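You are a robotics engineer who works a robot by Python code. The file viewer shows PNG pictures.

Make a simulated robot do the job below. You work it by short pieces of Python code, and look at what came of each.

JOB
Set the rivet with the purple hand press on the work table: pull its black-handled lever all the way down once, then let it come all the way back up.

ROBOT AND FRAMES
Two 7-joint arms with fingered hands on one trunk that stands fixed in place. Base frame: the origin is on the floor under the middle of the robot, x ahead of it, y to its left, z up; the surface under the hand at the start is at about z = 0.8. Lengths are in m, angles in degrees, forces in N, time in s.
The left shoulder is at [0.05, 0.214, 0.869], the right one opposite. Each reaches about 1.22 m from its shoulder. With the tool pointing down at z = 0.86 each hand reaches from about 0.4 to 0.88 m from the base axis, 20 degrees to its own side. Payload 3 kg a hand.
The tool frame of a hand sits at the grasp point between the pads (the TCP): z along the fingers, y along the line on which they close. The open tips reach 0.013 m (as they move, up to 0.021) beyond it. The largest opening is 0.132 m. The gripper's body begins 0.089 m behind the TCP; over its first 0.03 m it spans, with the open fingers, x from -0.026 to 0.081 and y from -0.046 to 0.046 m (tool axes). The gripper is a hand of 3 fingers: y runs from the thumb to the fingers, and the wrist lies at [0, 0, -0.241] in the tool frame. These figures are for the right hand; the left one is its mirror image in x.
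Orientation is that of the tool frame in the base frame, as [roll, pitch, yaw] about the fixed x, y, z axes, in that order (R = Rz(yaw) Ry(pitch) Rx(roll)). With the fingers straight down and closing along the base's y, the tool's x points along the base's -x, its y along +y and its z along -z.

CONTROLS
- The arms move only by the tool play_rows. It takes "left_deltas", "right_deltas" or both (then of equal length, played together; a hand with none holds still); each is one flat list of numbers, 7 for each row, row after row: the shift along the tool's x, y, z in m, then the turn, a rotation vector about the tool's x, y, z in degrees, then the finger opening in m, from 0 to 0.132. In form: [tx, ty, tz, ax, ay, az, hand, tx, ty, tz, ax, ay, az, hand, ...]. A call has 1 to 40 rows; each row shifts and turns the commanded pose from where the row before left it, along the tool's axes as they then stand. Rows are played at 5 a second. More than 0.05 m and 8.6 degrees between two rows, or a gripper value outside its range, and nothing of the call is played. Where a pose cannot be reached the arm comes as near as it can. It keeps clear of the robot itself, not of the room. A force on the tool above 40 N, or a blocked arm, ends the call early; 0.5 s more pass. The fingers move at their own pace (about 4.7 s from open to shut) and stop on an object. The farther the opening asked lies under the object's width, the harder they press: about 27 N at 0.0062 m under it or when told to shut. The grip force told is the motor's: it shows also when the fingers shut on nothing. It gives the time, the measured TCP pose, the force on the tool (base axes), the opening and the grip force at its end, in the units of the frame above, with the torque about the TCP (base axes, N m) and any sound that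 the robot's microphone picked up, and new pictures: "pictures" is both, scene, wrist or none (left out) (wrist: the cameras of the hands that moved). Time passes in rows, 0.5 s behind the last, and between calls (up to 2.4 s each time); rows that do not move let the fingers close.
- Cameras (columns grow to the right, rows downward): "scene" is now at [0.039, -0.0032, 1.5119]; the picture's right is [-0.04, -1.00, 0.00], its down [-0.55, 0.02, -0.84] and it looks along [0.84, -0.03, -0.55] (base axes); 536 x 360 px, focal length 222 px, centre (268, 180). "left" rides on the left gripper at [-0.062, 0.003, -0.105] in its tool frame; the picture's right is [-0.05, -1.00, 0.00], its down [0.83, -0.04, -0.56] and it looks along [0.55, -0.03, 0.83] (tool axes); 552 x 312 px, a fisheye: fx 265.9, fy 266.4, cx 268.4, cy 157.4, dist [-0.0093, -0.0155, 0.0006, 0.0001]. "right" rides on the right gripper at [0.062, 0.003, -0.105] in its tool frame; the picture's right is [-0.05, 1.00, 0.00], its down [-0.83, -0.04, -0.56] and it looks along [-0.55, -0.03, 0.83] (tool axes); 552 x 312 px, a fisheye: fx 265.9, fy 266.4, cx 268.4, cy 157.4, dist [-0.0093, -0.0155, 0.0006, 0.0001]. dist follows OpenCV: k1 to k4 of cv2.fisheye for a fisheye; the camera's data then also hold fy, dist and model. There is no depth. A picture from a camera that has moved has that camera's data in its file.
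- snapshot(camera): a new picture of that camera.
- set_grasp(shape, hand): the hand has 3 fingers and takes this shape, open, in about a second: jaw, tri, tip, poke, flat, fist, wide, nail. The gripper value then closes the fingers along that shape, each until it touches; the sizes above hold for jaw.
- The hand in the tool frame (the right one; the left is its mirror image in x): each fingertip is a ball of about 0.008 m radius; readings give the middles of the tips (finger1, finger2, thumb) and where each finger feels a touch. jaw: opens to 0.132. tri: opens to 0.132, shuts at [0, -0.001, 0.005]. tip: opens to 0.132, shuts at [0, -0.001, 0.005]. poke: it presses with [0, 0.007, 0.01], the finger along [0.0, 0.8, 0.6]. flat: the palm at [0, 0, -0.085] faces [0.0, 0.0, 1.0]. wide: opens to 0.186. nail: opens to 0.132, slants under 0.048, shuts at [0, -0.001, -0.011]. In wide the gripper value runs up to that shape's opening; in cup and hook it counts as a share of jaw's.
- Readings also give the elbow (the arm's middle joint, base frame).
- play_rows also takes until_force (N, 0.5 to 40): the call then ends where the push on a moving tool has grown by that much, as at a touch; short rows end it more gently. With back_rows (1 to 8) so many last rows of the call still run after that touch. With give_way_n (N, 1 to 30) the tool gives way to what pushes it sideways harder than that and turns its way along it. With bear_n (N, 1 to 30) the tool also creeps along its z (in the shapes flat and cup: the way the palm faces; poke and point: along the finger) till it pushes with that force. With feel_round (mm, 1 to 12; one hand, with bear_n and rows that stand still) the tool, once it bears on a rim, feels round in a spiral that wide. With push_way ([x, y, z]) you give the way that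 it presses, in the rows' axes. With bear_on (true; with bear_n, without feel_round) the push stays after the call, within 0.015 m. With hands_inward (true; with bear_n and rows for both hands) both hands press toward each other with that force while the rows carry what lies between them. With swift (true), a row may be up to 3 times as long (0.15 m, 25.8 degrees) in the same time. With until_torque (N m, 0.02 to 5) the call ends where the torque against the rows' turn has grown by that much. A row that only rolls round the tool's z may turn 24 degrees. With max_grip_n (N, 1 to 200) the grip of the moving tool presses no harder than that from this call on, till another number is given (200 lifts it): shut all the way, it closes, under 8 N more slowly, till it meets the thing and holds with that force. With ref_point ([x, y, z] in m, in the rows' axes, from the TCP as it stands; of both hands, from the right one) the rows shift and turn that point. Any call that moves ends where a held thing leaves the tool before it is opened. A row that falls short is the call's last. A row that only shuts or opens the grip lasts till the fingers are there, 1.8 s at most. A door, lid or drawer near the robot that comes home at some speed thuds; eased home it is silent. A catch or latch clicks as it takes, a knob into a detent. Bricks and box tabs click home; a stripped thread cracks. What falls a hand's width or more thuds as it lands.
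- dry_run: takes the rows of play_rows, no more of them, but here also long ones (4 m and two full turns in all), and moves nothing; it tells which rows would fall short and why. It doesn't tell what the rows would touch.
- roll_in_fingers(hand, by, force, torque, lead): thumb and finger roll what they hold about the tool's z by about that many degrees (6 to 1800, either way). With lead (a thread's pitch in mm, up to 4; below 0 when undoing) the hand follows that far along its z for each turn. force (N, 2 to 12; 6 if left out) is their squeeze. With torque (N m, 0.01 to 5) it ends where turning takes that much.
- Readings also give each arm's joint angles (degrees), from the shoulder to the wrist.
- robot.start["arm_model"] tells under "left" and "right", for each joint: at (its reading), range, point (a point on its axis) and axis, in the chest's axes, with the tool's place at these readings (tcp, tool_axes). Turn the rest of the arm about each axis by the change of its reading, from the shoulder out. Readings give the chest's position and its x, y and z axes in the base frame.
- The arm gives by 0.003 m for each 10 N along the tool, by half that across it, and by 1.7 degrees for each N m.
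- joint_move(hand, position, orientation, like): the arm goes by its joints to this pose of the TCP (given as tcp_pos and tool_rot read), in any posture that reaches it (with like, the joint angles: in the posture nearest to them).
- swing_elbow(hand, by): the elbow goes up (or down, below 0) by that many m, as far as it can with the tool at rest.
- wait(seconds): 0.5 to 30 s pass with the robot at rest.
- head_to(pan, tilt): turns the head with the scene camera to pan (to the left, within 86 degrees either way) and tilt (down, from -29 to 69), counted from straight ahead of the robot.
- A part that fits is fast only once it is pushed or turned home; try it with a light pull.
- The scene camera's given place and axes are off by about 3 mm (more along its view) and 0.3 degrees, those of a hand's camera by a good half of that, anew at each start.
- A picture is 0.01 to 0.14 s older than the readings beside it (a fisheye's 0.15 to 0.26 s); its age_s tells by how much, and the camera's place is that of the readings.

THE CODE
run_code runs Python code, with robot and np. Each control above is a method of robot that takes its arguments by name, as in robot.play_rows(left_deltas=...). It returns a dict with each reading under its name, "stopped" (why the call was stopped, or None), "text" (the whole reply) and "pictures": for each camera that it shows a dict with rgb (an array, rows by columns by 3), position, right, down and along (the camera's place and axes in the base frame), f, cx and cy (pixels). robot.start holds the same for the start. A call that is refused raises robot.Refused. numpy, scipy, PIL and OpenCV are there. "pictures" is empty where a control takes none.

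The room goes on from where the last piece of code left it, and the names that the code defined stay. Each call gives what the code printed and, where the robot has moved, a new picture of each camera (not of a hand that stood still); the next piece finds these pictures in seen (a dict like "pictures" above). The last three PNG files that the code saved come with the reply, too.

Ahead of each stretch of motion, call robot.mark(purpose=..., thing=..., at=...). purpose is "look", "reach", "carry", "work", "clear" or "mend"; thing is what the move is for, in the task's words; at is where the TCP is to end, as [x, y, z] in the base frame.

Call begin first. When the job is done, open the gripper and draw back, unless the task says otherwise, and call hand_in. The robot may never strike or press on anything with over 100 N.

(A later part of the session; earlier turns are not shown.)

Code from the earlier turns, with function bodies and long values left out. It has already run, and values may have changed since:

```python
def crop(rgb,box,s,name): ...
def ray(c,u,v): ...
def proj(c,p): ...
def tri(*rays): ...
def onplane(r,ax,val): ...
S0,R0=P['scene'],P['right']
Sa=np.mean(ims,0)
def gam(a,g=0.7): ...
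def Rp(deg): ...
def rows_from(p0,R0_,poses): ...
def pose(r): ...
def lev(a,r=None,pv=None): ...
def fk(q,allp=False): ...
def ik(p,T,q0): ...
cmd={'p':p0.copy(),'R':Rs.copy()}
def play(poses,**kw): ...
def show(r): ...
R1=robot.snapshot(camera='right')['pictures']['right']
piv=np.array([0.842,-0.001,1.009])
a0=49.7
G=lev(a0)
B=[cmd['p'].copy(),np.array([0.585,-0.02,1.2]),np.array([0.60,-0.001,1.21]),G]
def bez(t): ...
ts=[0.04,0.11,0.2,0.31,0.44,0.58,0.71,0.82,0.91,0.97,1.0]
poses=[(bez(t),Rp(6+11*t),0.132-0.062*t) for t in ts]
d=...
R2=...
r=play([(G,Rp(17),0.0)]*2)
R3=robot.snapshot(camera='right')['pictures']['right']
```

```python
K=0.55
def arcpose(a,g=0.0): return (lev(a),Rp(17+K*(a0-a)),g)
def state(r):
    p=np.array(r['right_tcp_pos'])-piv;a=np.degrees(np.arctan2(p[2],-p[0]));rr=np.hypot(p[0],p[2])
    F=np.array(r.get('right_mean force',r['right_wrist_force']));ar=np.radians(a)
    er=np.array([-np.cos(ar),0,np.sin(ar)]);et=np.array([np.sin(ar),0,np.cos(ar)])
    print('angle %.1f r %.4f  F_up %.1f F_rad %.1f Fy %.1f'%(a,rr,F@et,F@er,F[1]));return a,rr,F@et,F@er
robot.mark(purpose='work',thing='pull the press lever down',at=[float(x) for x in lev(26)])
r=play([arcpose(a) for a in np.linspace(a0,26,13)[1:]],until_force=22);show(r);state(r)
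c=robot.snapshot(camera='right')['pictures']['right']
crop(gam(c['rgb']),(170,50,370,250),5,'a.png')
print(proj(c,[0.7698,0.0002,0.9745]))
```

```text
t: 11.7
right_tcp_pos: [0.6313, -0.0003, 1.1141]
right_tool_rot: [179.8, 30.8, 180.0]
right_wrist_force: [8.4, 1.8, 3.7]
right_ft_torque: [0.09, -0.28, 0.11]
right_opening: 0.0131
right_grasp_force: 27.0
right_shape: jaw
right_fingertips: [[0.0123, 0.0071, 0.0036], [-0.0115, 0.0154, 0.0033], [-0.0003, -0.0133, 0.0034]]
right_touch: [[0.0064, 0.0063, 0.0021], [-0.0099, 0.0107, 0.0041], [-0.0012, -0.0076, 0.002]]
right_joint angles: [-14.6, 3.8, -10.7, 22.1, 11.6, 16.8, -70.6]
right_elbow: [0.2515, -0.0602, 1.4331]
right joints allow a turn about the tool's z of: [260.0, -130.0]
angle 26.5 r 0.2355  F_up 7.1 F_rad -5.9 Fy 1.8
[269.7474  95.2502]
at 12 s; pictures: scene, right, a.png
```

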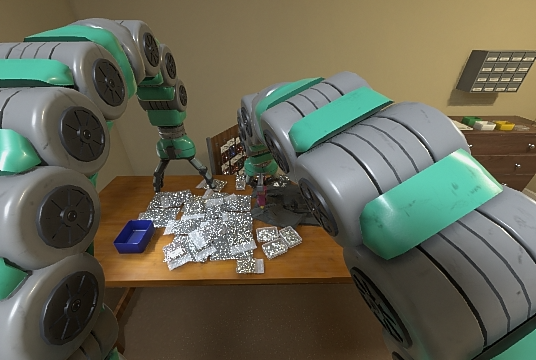

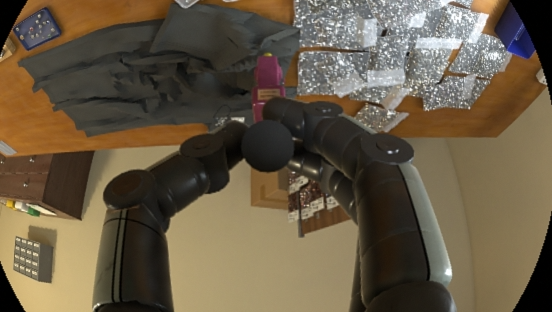

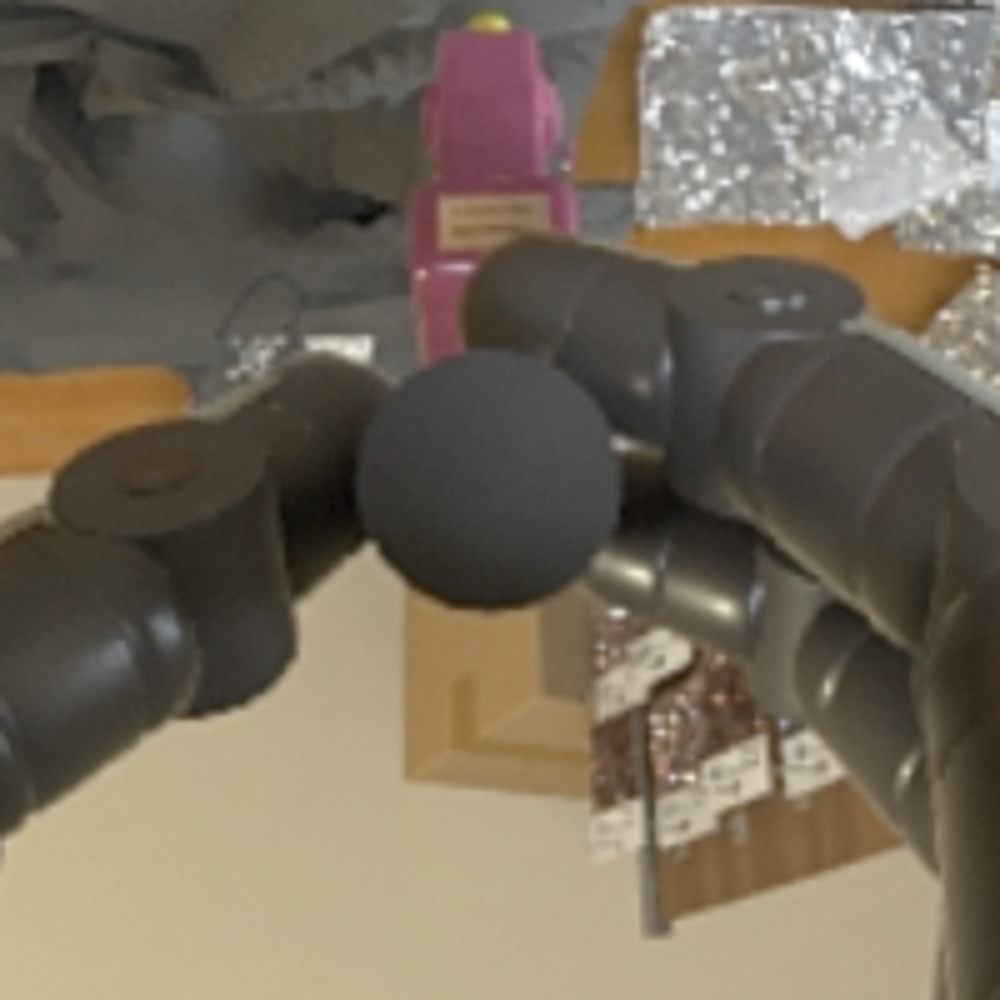

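```python
def pitch(a): return 17+K*(a0-a) if a>=26 else 17+K*(a0-26)+0.65*(26-a)
def radius(a): return float(np.interp(a,[-10,20,26],[0.232,0.2335,0.235]))
def arcpose(a,g=0.0): return (lev(a,radius(a)),Rp(pitch(a)),g)
poses=[arcpose(a) for a in np.arange(24,-11,-2.)]
d=robot.dry_run(right_deltas=rows_from(cmd['p'],cmd['R'],poses));print(d['text'])
if 'every row' in d['text']:
    robot.mark(purpose='work',thing='pull the press lever down',at=[float(x) for x in lev(0)])
    r=play(poses,until_force=16);show(r);state(r)
    c=robot.snapshot(camera='right')['pictures']['right']
    crop(gam(c['rgb']),(170,50,370,250),5,'a.png')
    print(proj(c,[0.7698,0.0002,0.9745]))
```

```text
every row is in reach
right fingertips at the last pose, as now bent (base frame): [[0.61, 0.006, 0.957], [0.624, 0.015, 0.976], [0.616, -0.014, 0.967]]
t: 14.2
right_tcp_pos: [0.6144, 0.0003, 1.0621]
right_tool_rot: [179.9, 38.3, 179.8]
right_wrist_force: [1.1, 0.8, 0.2]
right_ft_torque: [-0.02, 0.0, 0.02]
right_opening: 0.0
right_grasp_force: 4.0
right_shape: jaw
right_fingertips: [[0.0127, 0.0039, 0.0048], [-0.0124, 0.0069, 0.005], [0.0006, -0.0076, 0.0034]]
right_joint angles: [-20.7, 2.5, -13.0, 27.5, 13.9, 9.2, -67.9]
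right_elbow: [0.2226, -0.0375, 1.4064]
right joints allow a turn about the tool's z of: [270.0, -150.0]
stopped in row 7 (right hand): the held thing left the tool; the commanded pose is now the measured one
angle 13.1 r 0.2337  F_up 0.4 F_rad -1.0 Fy 0.8
[272.178  120.0224]
at 14 s; pictures: scene, right, a.png
```

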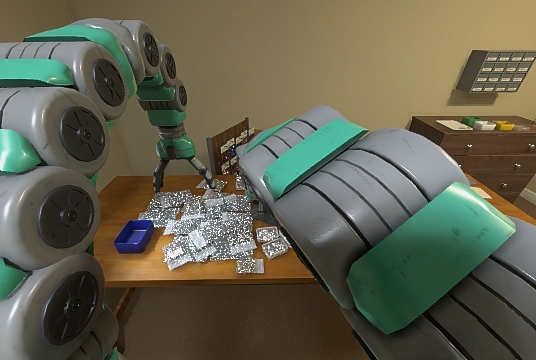

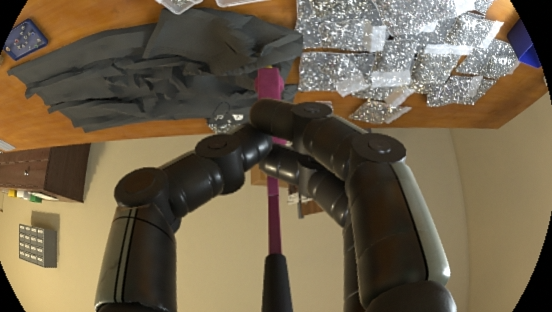

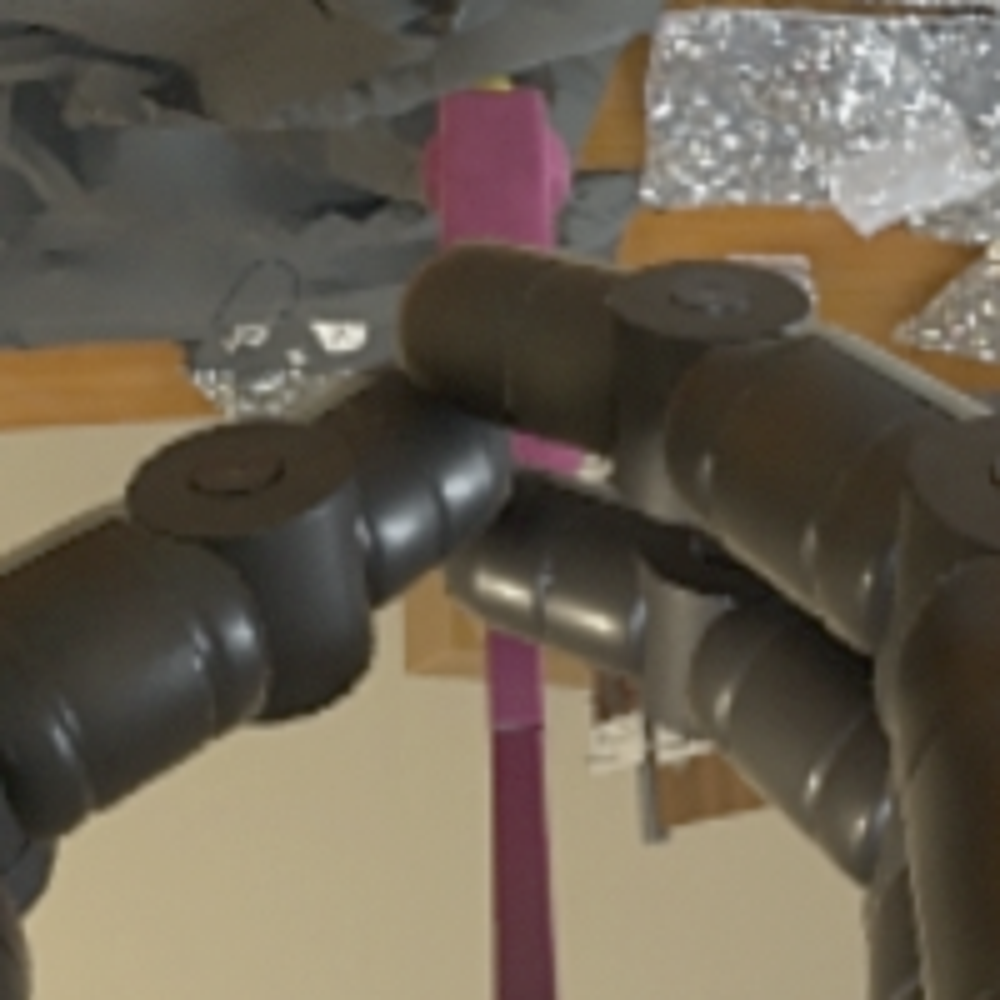

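```python
C5=c
print('yellow',tri(ray(R0,378.5,175.8),ray(S0,261.6,206.4)), tri(ray(R0,378.5,175.8),ray(C5,268.2,66.8)))
print('handle low pred',proj(C5,[0.745,-0.001,1.121]),'seen ~ (275,258)')
print(onplane(ray(R1,290+635/6,120+678/6),1,0.0), tri(ray(R1,290+635/6,120+678/6),ray(C5,275.5,262)))
crop(gam(Sa),(140,120,230,200),11,'a.png')
def edge(a):
    ar=np.radians(a);return np.array([piv[0],0.0,piv[2]])+0.267*np.array([-np.cos(ar),0,np.sin(ar)])+0.0085*np.array([np.sin(ar),0,np.cos(ar)])
def palmpose(pt,pit,g,xc=0.0):
    R=Rp(pit);return (np.array(pt)-R@np.array([xc,0,-0.087]),R,g)
print(edge(a0))
q=np.array(r['right_joint angles'])
for pit in (0,3,6,9):
    for dz in (0.015,0):
        p,R,_=palmpose(edge(a0)+[0,0,dz],pit,0);qq,e=ik(p,R,q);print(pit,dz,p,qq.round(1),round(e,4))
for a in (45,40,30,20,10,0):
    for pit in (0,-8):
        p,R,_=palmpose(edge(a),pit,0);qq,e=ik(p,R,q);print(a,pit,p,qq.round(1),round(e,4))
```

```text
yellow (array([ 0.8202, -0.002 ,  0.8615]), [0.0010463268187686063, 0.0010463268187685915]) (array([ 0.8203, -0.002 ,  0.8615]), [0.000969493185631486, 0.0009694931856314308])
handle low pred [276.2605 256.9161] seen ~ (275,258)
[0.7501 0.     1.1204] (array([ 0.7438, -0.0026,  1.1249]), [0.001026341897867701, 0.0010263418978677474])
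[0.6758 0.     1.2181]
0 0.015 [0.6758 0.     1.1461] [-18.7  13.1  -0.1   5.1   0.1  39.  -71.2] 0.0159
0 0 [0.6758 0.     1.1311] [-18.7  13.6  -0.1   4.9   0.1  39.  -71.2] 0.0121
3 0.015 [0.6803 0.     1.1462] [-19.2  13.3  -0.    4.5  -1.1  39.  -71.3] 0.0102
3 0 [0.6803 0.     1.1312] [-19.2  13.8  -0.    4.4  -1.1  39.  -71.3] 0.0064
6 0.015 [0.6849 0.     1.1466] [-19.6  13.6  -0.    3.9  -2.2  39.  -71.5] 0.0045
6 0 [0.6849 0.     1.1316] [-19.6  14.   -0.1   3.8  -2.2  39.  -71.4] 0.0008
9 0.015 [0.6894 0.     1.1472] [-19.9  13.6  -0.1   3.7  -3.2  38.6 -71.5] 0.0
9 0 [0.6894 0.     1.1322] [-20.   13.4  -0.1   4.9  -3.2  37.2 -71.3] 0.0
45 0 [0.6592 0.     1.1168] [-19.2  13.6  -0.1   5.4   0.1  39.  -70.7] 0.0028
45 -8 [0.6471 0.     1.1177] [-17.9  13.   -0.2   6.8   3.2  39.  -70.5] 0.0184
40 0 [0.6429 0.     1.1001] [-19.6  12.8  -0.1   7.6   0.2  37.1 -70.2] 0.0
40 -8 [0.6308 0.     1.101 ] [-18.3  13.2  -0.2   7.3   3.2  39.  -70.1] 0.0088
30 0 [0.615  0.     1.0629] [-20.6  11.7  -0.   11.6   0.   32.8 -69.3] 0.0
30 -8 [0.6029 0.     1.0637] [-19.3  12.8  -0.1   9.8   3.1  36.7 -69.7] 0.0
20 0 [0.594  0.     1.0213] [-21.6  11.6   0.2  14.3  -0.3  29.3 -68.6] 0.0
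20 -8 [0.5819 0.     1.0222] [-20.3  12.5   0.1  12.7   2.6  33.  -69.6] 0.0
10 0 [0.5805 0.     0.9767] [-22.5  12.2   0.5  16.1  -0.8  26.4 -67.9] 0.0
10 -8 [0.5684 0.     0.9776] [-21.1  13.    0.4  14.6   2.2  30.  -69.5] 0.0
0 0 [0.575  0.     0.9305] [-23.2  13.4   0.9  17.   -1.5  24.  -67.5] 0.0
0 -8 [0.5629 0.     0.9313] [-21.5  14.1   0.6  15.6   2.   27.6 -69.6] 0.0
at 14 s; pictures: a.png
```

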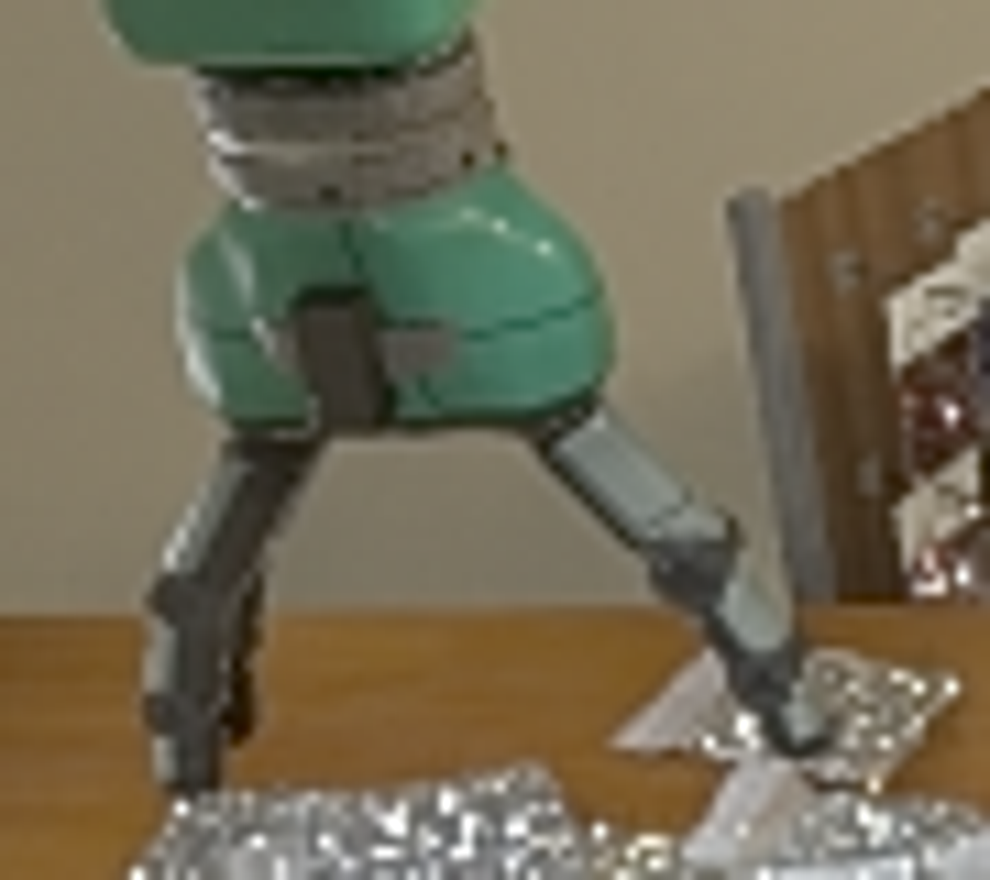

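```python
XC=0.004
pc=cmd['p']+cmd['R']@np.array([XC,0,-0.087]);print(pc)
top=edge(a0)+np.array([0,0,0.007])
B=[pc,np.array([0.575,0,1.21]),np.array([0.635,0,1.262]),top]
ts=[0.05,0.14,0.26,0.4,0.54,0.67,0.78,0.87,0.94,0.98,1.0]
poses=[palmpose(bez(t),38.3+(10-38.3)*(1-(1-t)**1.3),0.05,XC) for t in ts]
for (p,R,g) in poses: print(p,(R.T@(edge(a0)-p)))
def ppitch(a): return float(np.interp(a,[20,28,40,a0],[-9,-7,1.5,10]))
def ppose(a,g=0.05): return palmpose(edge(a),ppitch(a),g,XC)
d=robot.dry_run(right_deltas=rows_from(cmd['p'],cmd['R'],poses+[ppose(a) for a in np.arange(a0,-12,-3)]));print(d['text'])
```

```text
[0.5573 0.0003 1.1279]
[0.6152 0.0003 1.0724] [-0.1353 -0.0003 -0.0812]
[0.6181 0.0002 1.0899] [-0.1185 -0.0002 -0.0756]
[0.6245 0.0001 1.1108] [-0.0971 -0.0001 -0.0688]
[0.6347 0.0001 1.1307] [-0.0737 -0.0001 -0.0624]
[0.6472 0.     1.1451] [-0.0521 -0.     -0.0586]
[0.6602 0.     1.1525] [-0.0338 -0.     -0.0584]
[0.6716 0.     1.1537] [-0.0196 -0.     -0.0615]
[0.681  0.     1.1509] [-0.0088 -0.     -0.0669]
[0.6884 0.     1.1461] [-0.001  -0.     -0.0731]
[0.6926 0.     1.1423] [ 0.0032 -0.     -0.0776]
[0.6948 0.     1.1401] [ 0.0052  0.     -0.0801]
every row is in reach
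right fingertips at the last pose, as now bent (base frame): [[0.556, 0.004, 0.88], [0.58, 0.007, 0.876], [0.568, -0.008, 0.879]]
at 14 s; pictures: scene
```

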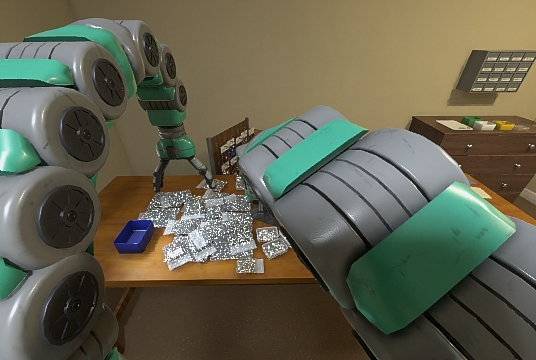

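```python
robot.mark(purpose='mend',thing='black handle of the press lever, which slipped from the fingertips',at=[float(x) for x in poses[-1][0]])
r=play(poses);show(r)
c=robot.snapshot(camera='right')['pictures']['right']
crop(gam(c['rgb']),(150,80,400,312),4,'a.png')
s=robot.snapshot(camera='scene')['pictures']['scene']
crop(gam(s['rgb']),(220,110,310,220),9,'b.png')
print(proj(c,[0.669,0,1.2126]))
```

```text
t: 16.8
right_tcp_pos: [0.6963, -0.0001, 1.1414]
right_tool_rot: [179.8, 10.1, 180.0]
right_wrist_force: [0.2, 0.5, 0.4]
right_ft_torque: [0.03, -0.01, 0.0]
right_opening: 0.0497
right_grasp_force: 0.0
right_shape: jaw
right_fingertips: [[0.0115, 0.033, 0.0048], [-0.0123, 0.0336, 0.0043], [-0.0002, -0.0332, 0.0045]]
right_joint angles: [-9.1, 13.4, -6.0, 6.9, 6.4, 34.0, -70.4]
right_elbow: [0.4115, -0.0884, 1.397]
right joints allow a turn about the tool's z of: [240.0, -100.0]
[270.5199 276.635 ]
at 17 s; pictures: scene, right, a.png, b.png
```

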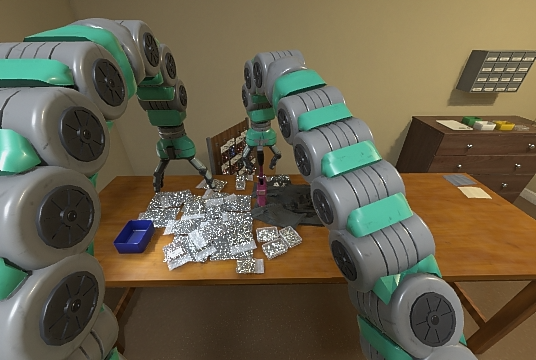

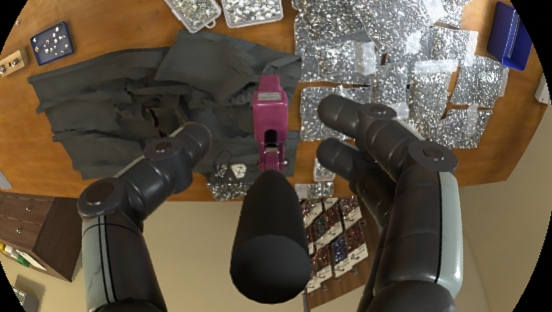

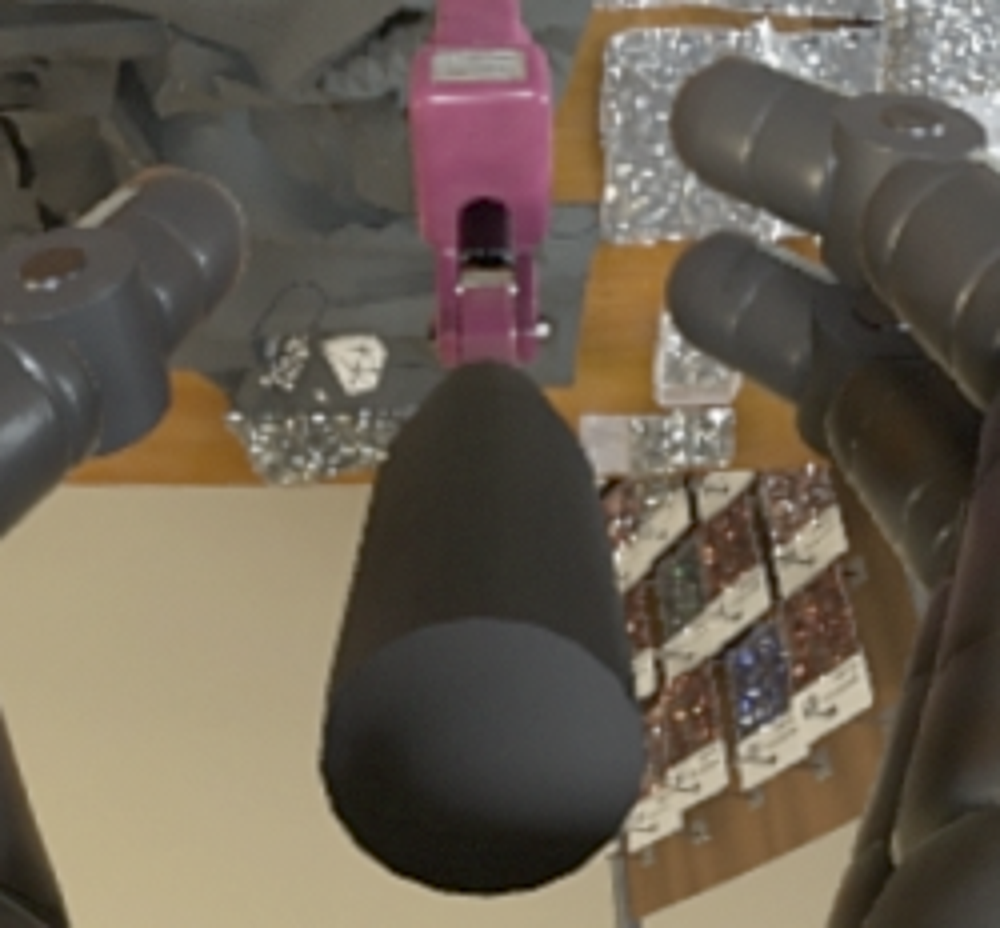

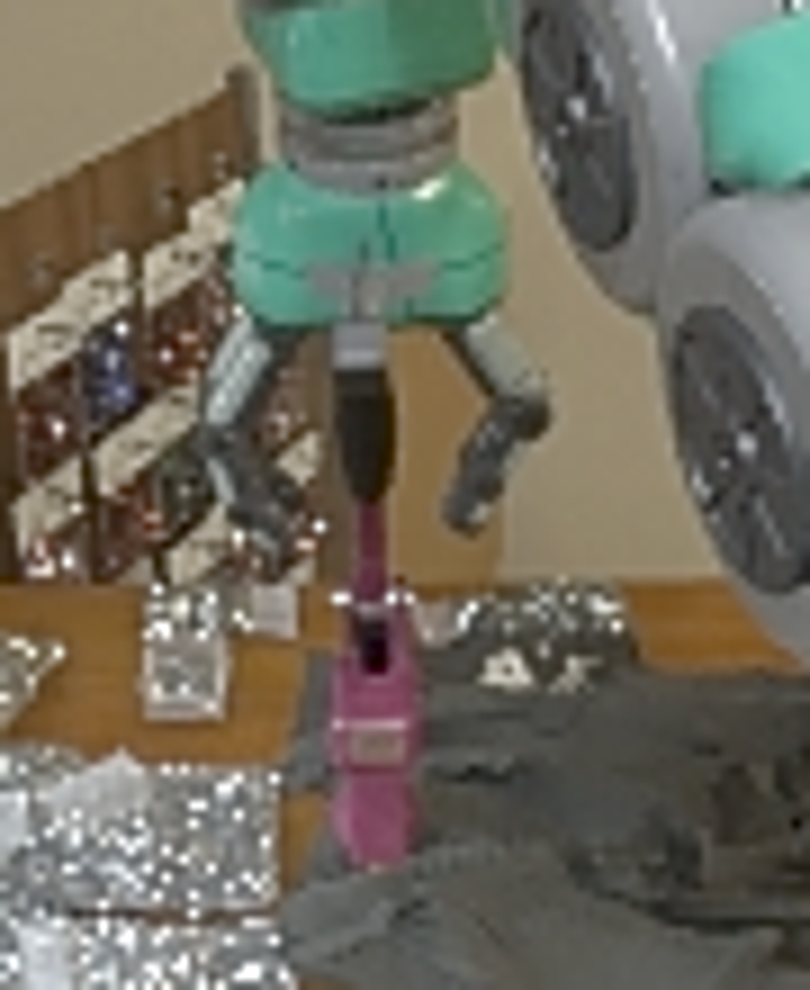

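```python
C6=c
print('bolt',tri(ray(C6,258.3,162.7),ray(R1,350.8,210.8),ray(R0,391.8,238.2),ray(S0,264.6,176.5)))
def ppose(a,g=0.05): return palmpose(edge(a)-np.array([0,0,0.002]),ppitch(a),g,XC)
def pstate(r):
    p,R=pose(r);e=p+R@np.array([XC,0,-0.087])+np.array([0,0,0.002])-piv
    a=np.degrees(np.arctan2(e[2],-e[0])-np.arctan2(0.0085,0.267));ar=np.radians(a)
    F=np.array(r.get('right_mean force',r['right_wrist_force']))
    er=np.array([-np.cos(ar),0,np.sin(ar)]);et=np.array([np.sin(ar),0,np.cos(ar)])
    print('angle %.2f r %.4f F_up %.1f F_rad %.1f Fy %.1f'%(a,np.hypot(e[0],e[2]),F@et,F@er,F[1]));return a,F@et
robot.mark(purpose='work',thing='pull the press lever down',at=[float(x) for x in ppose(24)[0]])
r=play([ppose(a) for a in np.linspace(a0,24,14)],until_force=22);show(r);pstate(r)
c=robot.snapshot(camera='right')['pictures']['right']
crop(gam(c['rgb']),(150,80,400,312),4,'a.png')
print(proj(c,[0.7698,0.0002,0.9745]),proj(c,[0.8203,-0.002,0.8615]))
```

```text
bolt (array([ 0.8399, -0.0183,  1.0091]), [0.0013245190256341809, 0.0025584128925000057, 0.0015747350051411768, 0.0006951244497032095])
t: 23.2
right_tcp_pos: [0.5938, -0.0008, 1.0398]
right_tool_rot: [179.8, -7.6, -179.8]
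right_wrist_force: [0.0, -0.4, 6.2]
right_ft_torque: [0.02, -0.14, 0.04]
right_opening: 0.0497
right_grasp_force: 0.1
right_shape: jaw
right_fingertips: [[0.0115, 0.033, 0.0048], [-0.0123, 0.0336, 0.0043], [-0.0002, -0.0332, 0.0045]]
right_joint angles: [-12.4, 11.8, -5.0, 13.3, 10.6, 32.7, -71.7]
right_elbow: [0.3996, -0.0817, 1.3817]
right joints allow a turn about the tool's z of: [240.0, -100.0]
angle 24.60 r 0.2687 F_up 5.6 F_rad 2.6 Fy -0.4
[277.3451 276.442 ] [275.2121 238.1983]
at 23 s; pictures: scene, right, a.png
```

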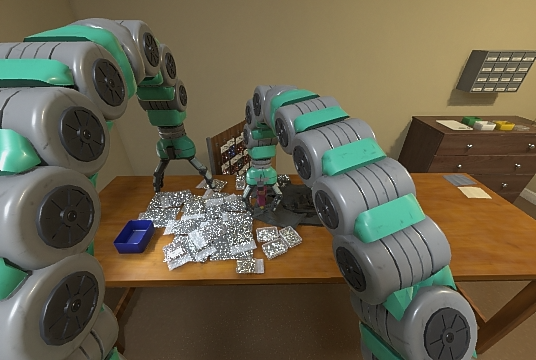

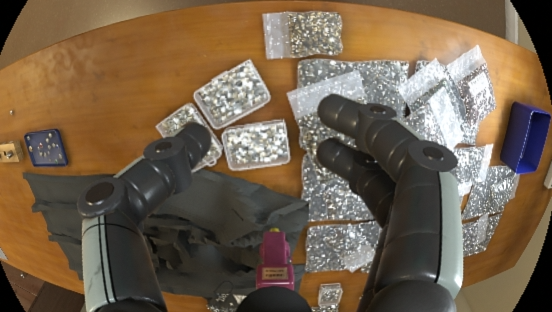

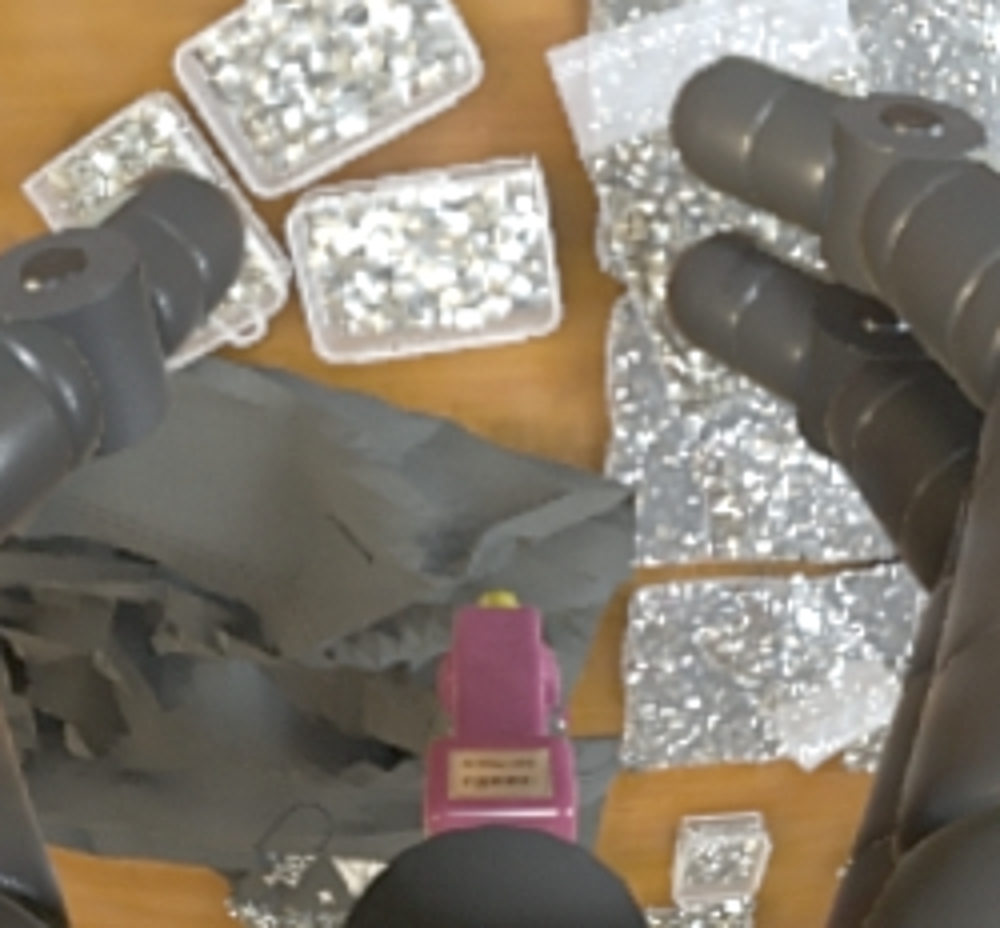

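```python
C7=c
robot.mark(purpose='work',thing='pull the press lever down',at=[float(x) for x in ppose(-4)[0]])
r=play([ppose(a) for a in np.arange(22,-11,-2.)],until_force=18);show(r);pstate(r)
c=robot.snapshot(camera='right')['pictures']['right']
crop(gam(c['rgb']),(190,180,360,312),6,'a.png')
print(proj(c,[0.7698,0.0002,0.9745]),proj(c,[0.8203,-0.002,0.8615]))
s=robot.snapshot(camera='scene')['pictures']['scene']
crop(gam(s['rgb']),(220,150,310,260),9,'b.png')
```

```text
t: 28.0
right_tcp_pos: [0.5689, 0.0005, 0.9557]
right_tool_rot: [179.6, -7.8, -179.9]
right_wrist_force: [0.0, -2.3, 9.7]
right_ft_torque: [0.2, -0.25, -0.03]
right_opening: 0.0497
right_grasp_force: 0.1
right_shape: jaw
right_fingertips: [[0.0115, 0.033, 0.0048], [-0.0123, 0.0336, 0.0043], [-0.0002, -0.0332, 0.0045]]
right_joint angles: [-14.5, 11.1, -5.0, 18.3, 11.6, 26.8, -73.2]
right_elbow: [0.3968, -0.0723, 1.36]
right joints allow a turn about the tool's z of: [250.0, -110.0]
heard: thud
stopped in row 12 (right hand): the force on the tool changed by as much as was asked; the commanded pose now lies on the row's line, as far along as the tool got
angle 5.79 r 0.2676 F_up 9.7 F_rad 1.0 Fy -2.3
[280.5461 357.4046] [277.18   293.6558]
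at 28 s; pictures: scene, right, a.png, b.png
```

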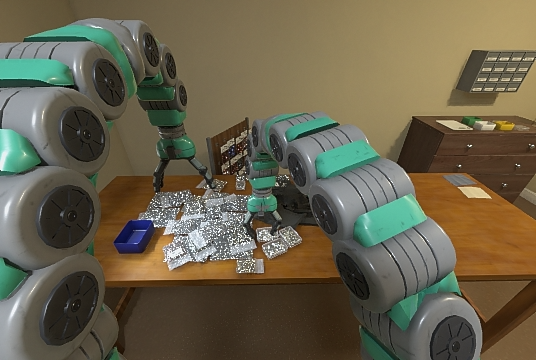

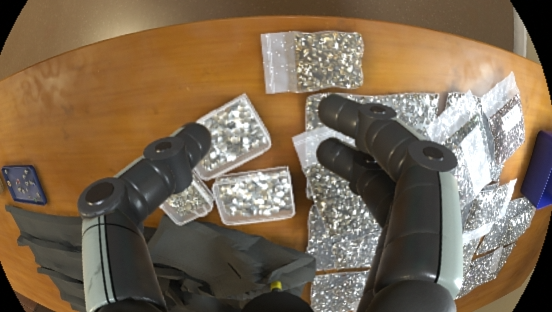

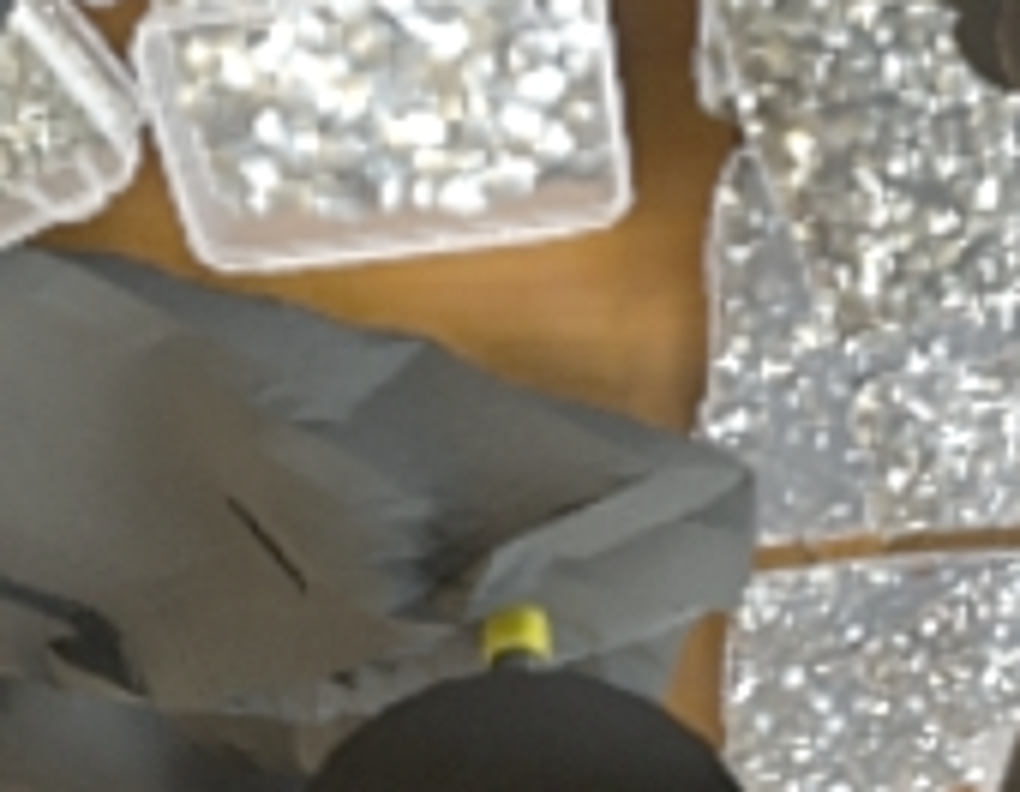

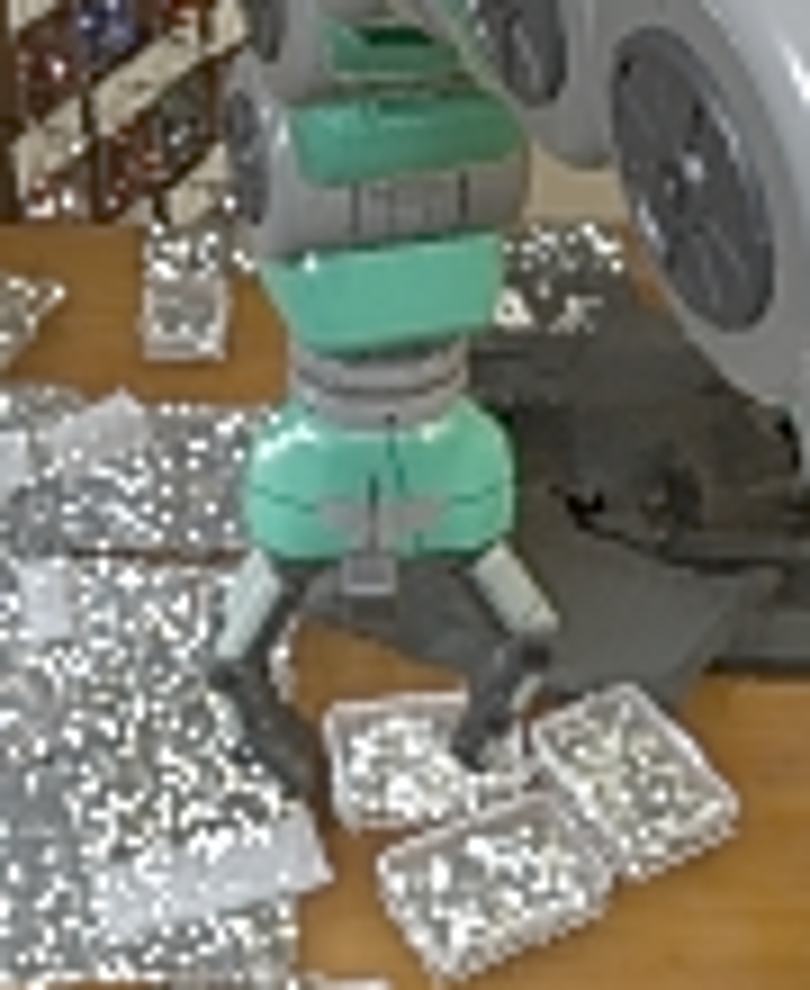

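```python
C8=c
print('yellow',tri(ray(R0,378.5,175.8),ray(C8,276.3,285.5)))
ac=5.1
cmd['p'],cmd['R'],_=ppose(ac)
robot.mark(purpose='work',thing='press the lever home to set the rivet',at=[float(x) for x in ppose(3)[0]])
for i in range(10):
    ac-=0.6 if i<2 else 0.4
    r=play([ppose(ac)]);a,F=pstate(r);print(round(ac,2),r['right_tcp_pos'],r['right_tool_rot'],r['right_wrist_force'],r['right_ft_torque'],r['stopped'],[l for l in r['text'].split('\n') if 'heard' in l])
    if r['stopped'] or np.linalg.norm(r['right_wrist_force'])>29: break
c=robot.snapshot(camera='right')['pictures']['right']
crop(gam(c['rgb']),(190,180,360,312),6,'a.png')
```

```text
yellow (array([ 0.8248, -0.0001,  0.85  ]), [0.005501522398949725, 0.005501522398949775])
angle 5.12 r 0.2680 F_up 10.0 F_rad 2.1 Fy -1.8
4.5 [0.5678, -0.0008, 0.9527] [179.7, -8.0, 179.9] [-1.2, -1.8, 10.1] [0.22, -0.36, -0.06] None []
angle 5.01 r 0.2682 F_up 15.7 F_rad -0.9 Fy -2.4
3.9 [0.5674, -0.0008, 0.9522] [179.7, -8.1, 179.9] [2.3, -2.4, 15.6] [0.24, -0.16, -0.05] None []
angle 4.80 r 0.2674 F_up 21.3 F_rad -0.4 Fy -3.2
3.5 [0.5685, -0.0005, 0.9511] [179.5, -7.8, 179.9] [2.2, -3.2, 21.2] [0.25, -0.35, -0.07] None []
angle 4.75 r 0.2674 F_up 27.3 F_rad 0.2 Fy -3.0
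3.1 [0.5685, -0.0004, 0.9509] [179.5, -7.8, 179.9] [2.1, -3.0, 27.2] [0.27, -0.49, -0.06] None []
angle 4.72 r 0.2673 F_up 30.9 F_rad -0.1 Fy -3.4
2.7 [0.5689, -0.0003, 0.9507] [179.5, -7.6, -179.9] [2.6, -3.4, 30.8] [0.33, -0.61, -0.07] None []
at 31 s; pictures: scene, right, a.png
```

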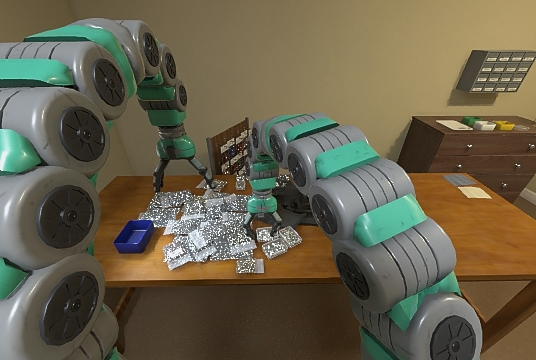

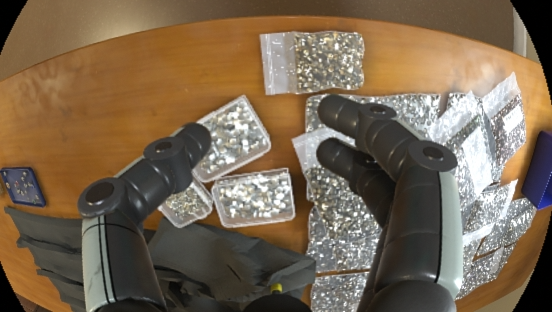

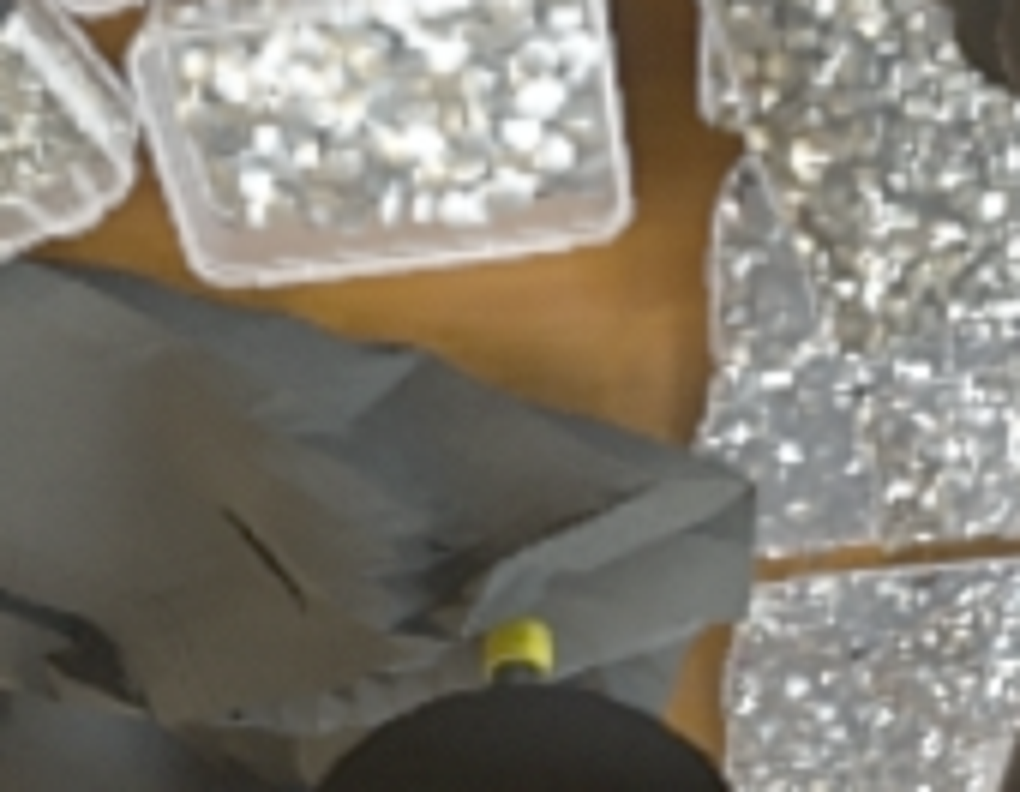

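```python
angs=[4.2,6.5,9.5,13,16.5,20,23.5,27,30.5,34,37.5,40.5,43,45.3,47.2,48.6,a0]
poses=[ppose(a) for a in angs]+[palmpose(edge(a0)+np.array([0,0,0.003]),10,0.05,XC),palmpose(top,10,0.05,XC)]
robot.mark(purpose='work',thing='let the press lever come back up',at=[float(x) for x in poses[-1][0]])
r=play(poses);show(r);pstate(r)
c=robot.snapshot(camera='right')['pictures']['right']
crop(gam(c['rgb']),(150,80,400,312),4,'a.png')
tipC6=ray(C6,270.5,269);tp=tipC6[0]+tipC6[1]*np.dot(np.array([0.669,0,1.2126])-tipC6[0],tipC6[1])
print(tp,proj(c,tp),poses[-1][0])
```

```text
t: 34.9
right_tcp_pos: [0.6951, -0.0014, 1.141]
right_tool_rot: [180.0, 10.1, -180.0]
right_wrist_force: [0.1, -0.5, -1.0]
right_ft_torque: [0.02, -0.03, 0.0]
right_opening: 0.0497
right_grasp_force: 0.1
right_shape: jaw
right_fingertips: [[0.0115, 0.033, 0.0048], [-0.0123, 0.0336, 0.0043], [-0.0002, -0.0332, 0.0045]]
right_joint angles: [-9.9, 13.2, -5.6, 7.2, 5.7, 33.8, -70.6]
right_elbow: [0.4074, -0.0874, 1.3971]
right joints allow a turn about the tool's z of: [240.0, -100.0]
angle 50.99 r 0.2748 F_up -0.6 F_rad -0.8 Fy -0.5
[0.6684 0.     1.2111] [272.0671 277.997 ] [0.6948 0.     1.1401]
at 35 s; pictures: scene, right, a.png
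```

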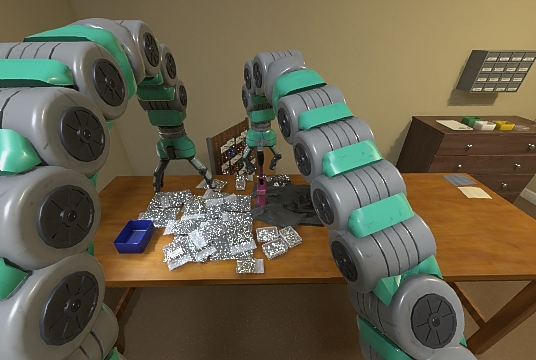

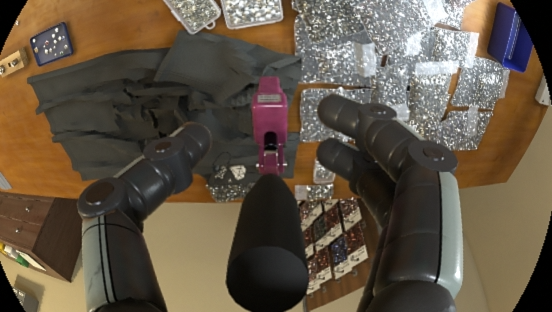

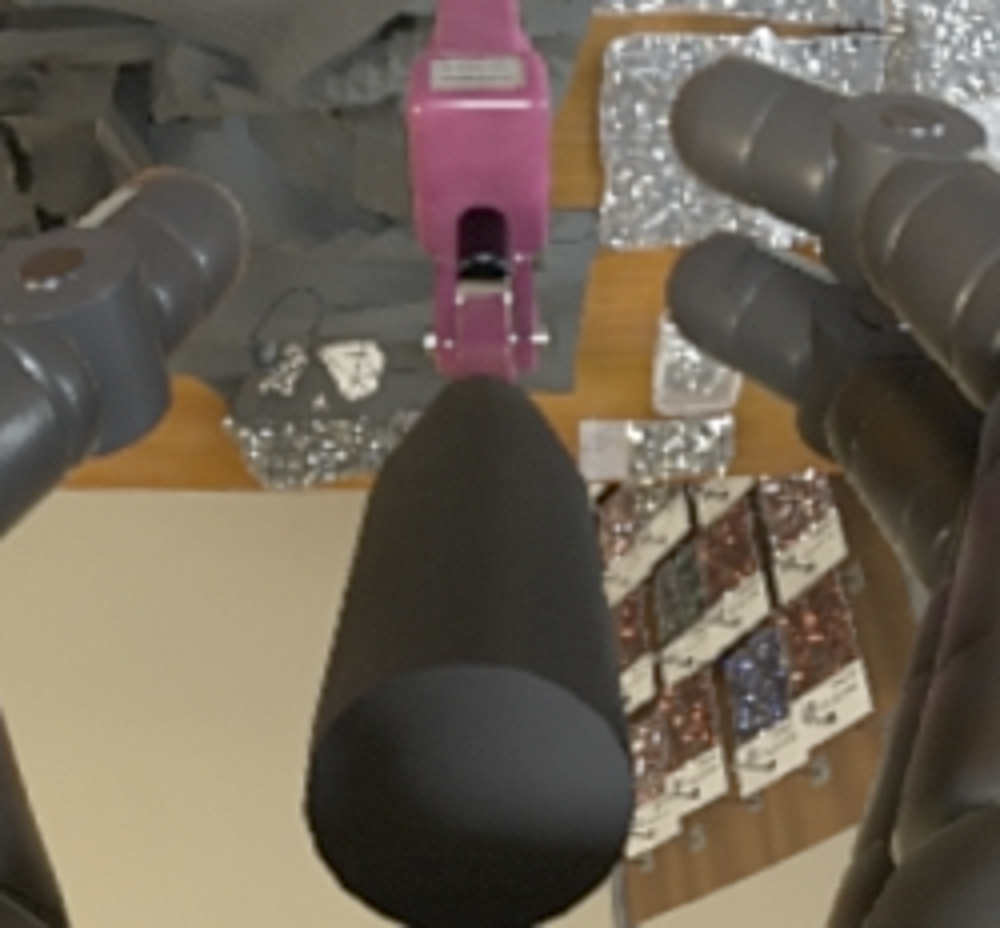

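```python
end=np.array([0.565,-0.06,1.185])
B=[cmd['p'].copy(),np.array([0.66,0,1.17]),np.array([0.59,0,1.185]),end]
ts=[0.04,0.12,0.23,0.36,0.5,0.64,0.77,0.88,0.96,1.0]
poses=[(bez(t),Rp(10-4*t),0.132) for t in ts]
robot.mark(purpose='clear',thing='press lever',at=[float(x) for x in end])
r=play(poses);show(r)
s=robot.snapshot(camera='scene')['pictures']['scene'];c=robot.snapshot(camera='right')['pictures']['right']
print(proj(c,[0.669,0,1.2126]))
both=np.hstack([S0['rgb'][135:280,215:310],s['rgb'][135:280,215:310]])
crop(gam(both),(0,0,190,145),7,'a.png')
crop(gam(c['rgb']),(250,110,450,312),5,'b.png')
```

```text
t: 37.3
right_tcp_pos: [0.5644, -0.0604, 1.1834]
right_tool_rot: [179.8, 6.5, -179.9]
right_wrist_force: [0.4, -0.4, -0.3]
right_ft_torque: [-0.03, -0.01, -0.02]
right_opening: 0.1311
right_grasp_force: 0.0
right_shape: jaw
right_fingertips: [[0.0114, 0.0742, 0.0042], [-0.0121, 0.0742, 0.0049], [0.0001, -0.0763, 0.0046]]
right_joint angles: [-10.7, 5.8, -3.9, 14.5, 6.4, 32.6, -75.4]
right_elbow: [0.2888, -0.1278, 1.4711]
right joints allow a turn about the tool's z of: [250.0, -100.0]
[360.4722 284.2564]
at 37 s; pictures: scene, right, a.png, b.png
```

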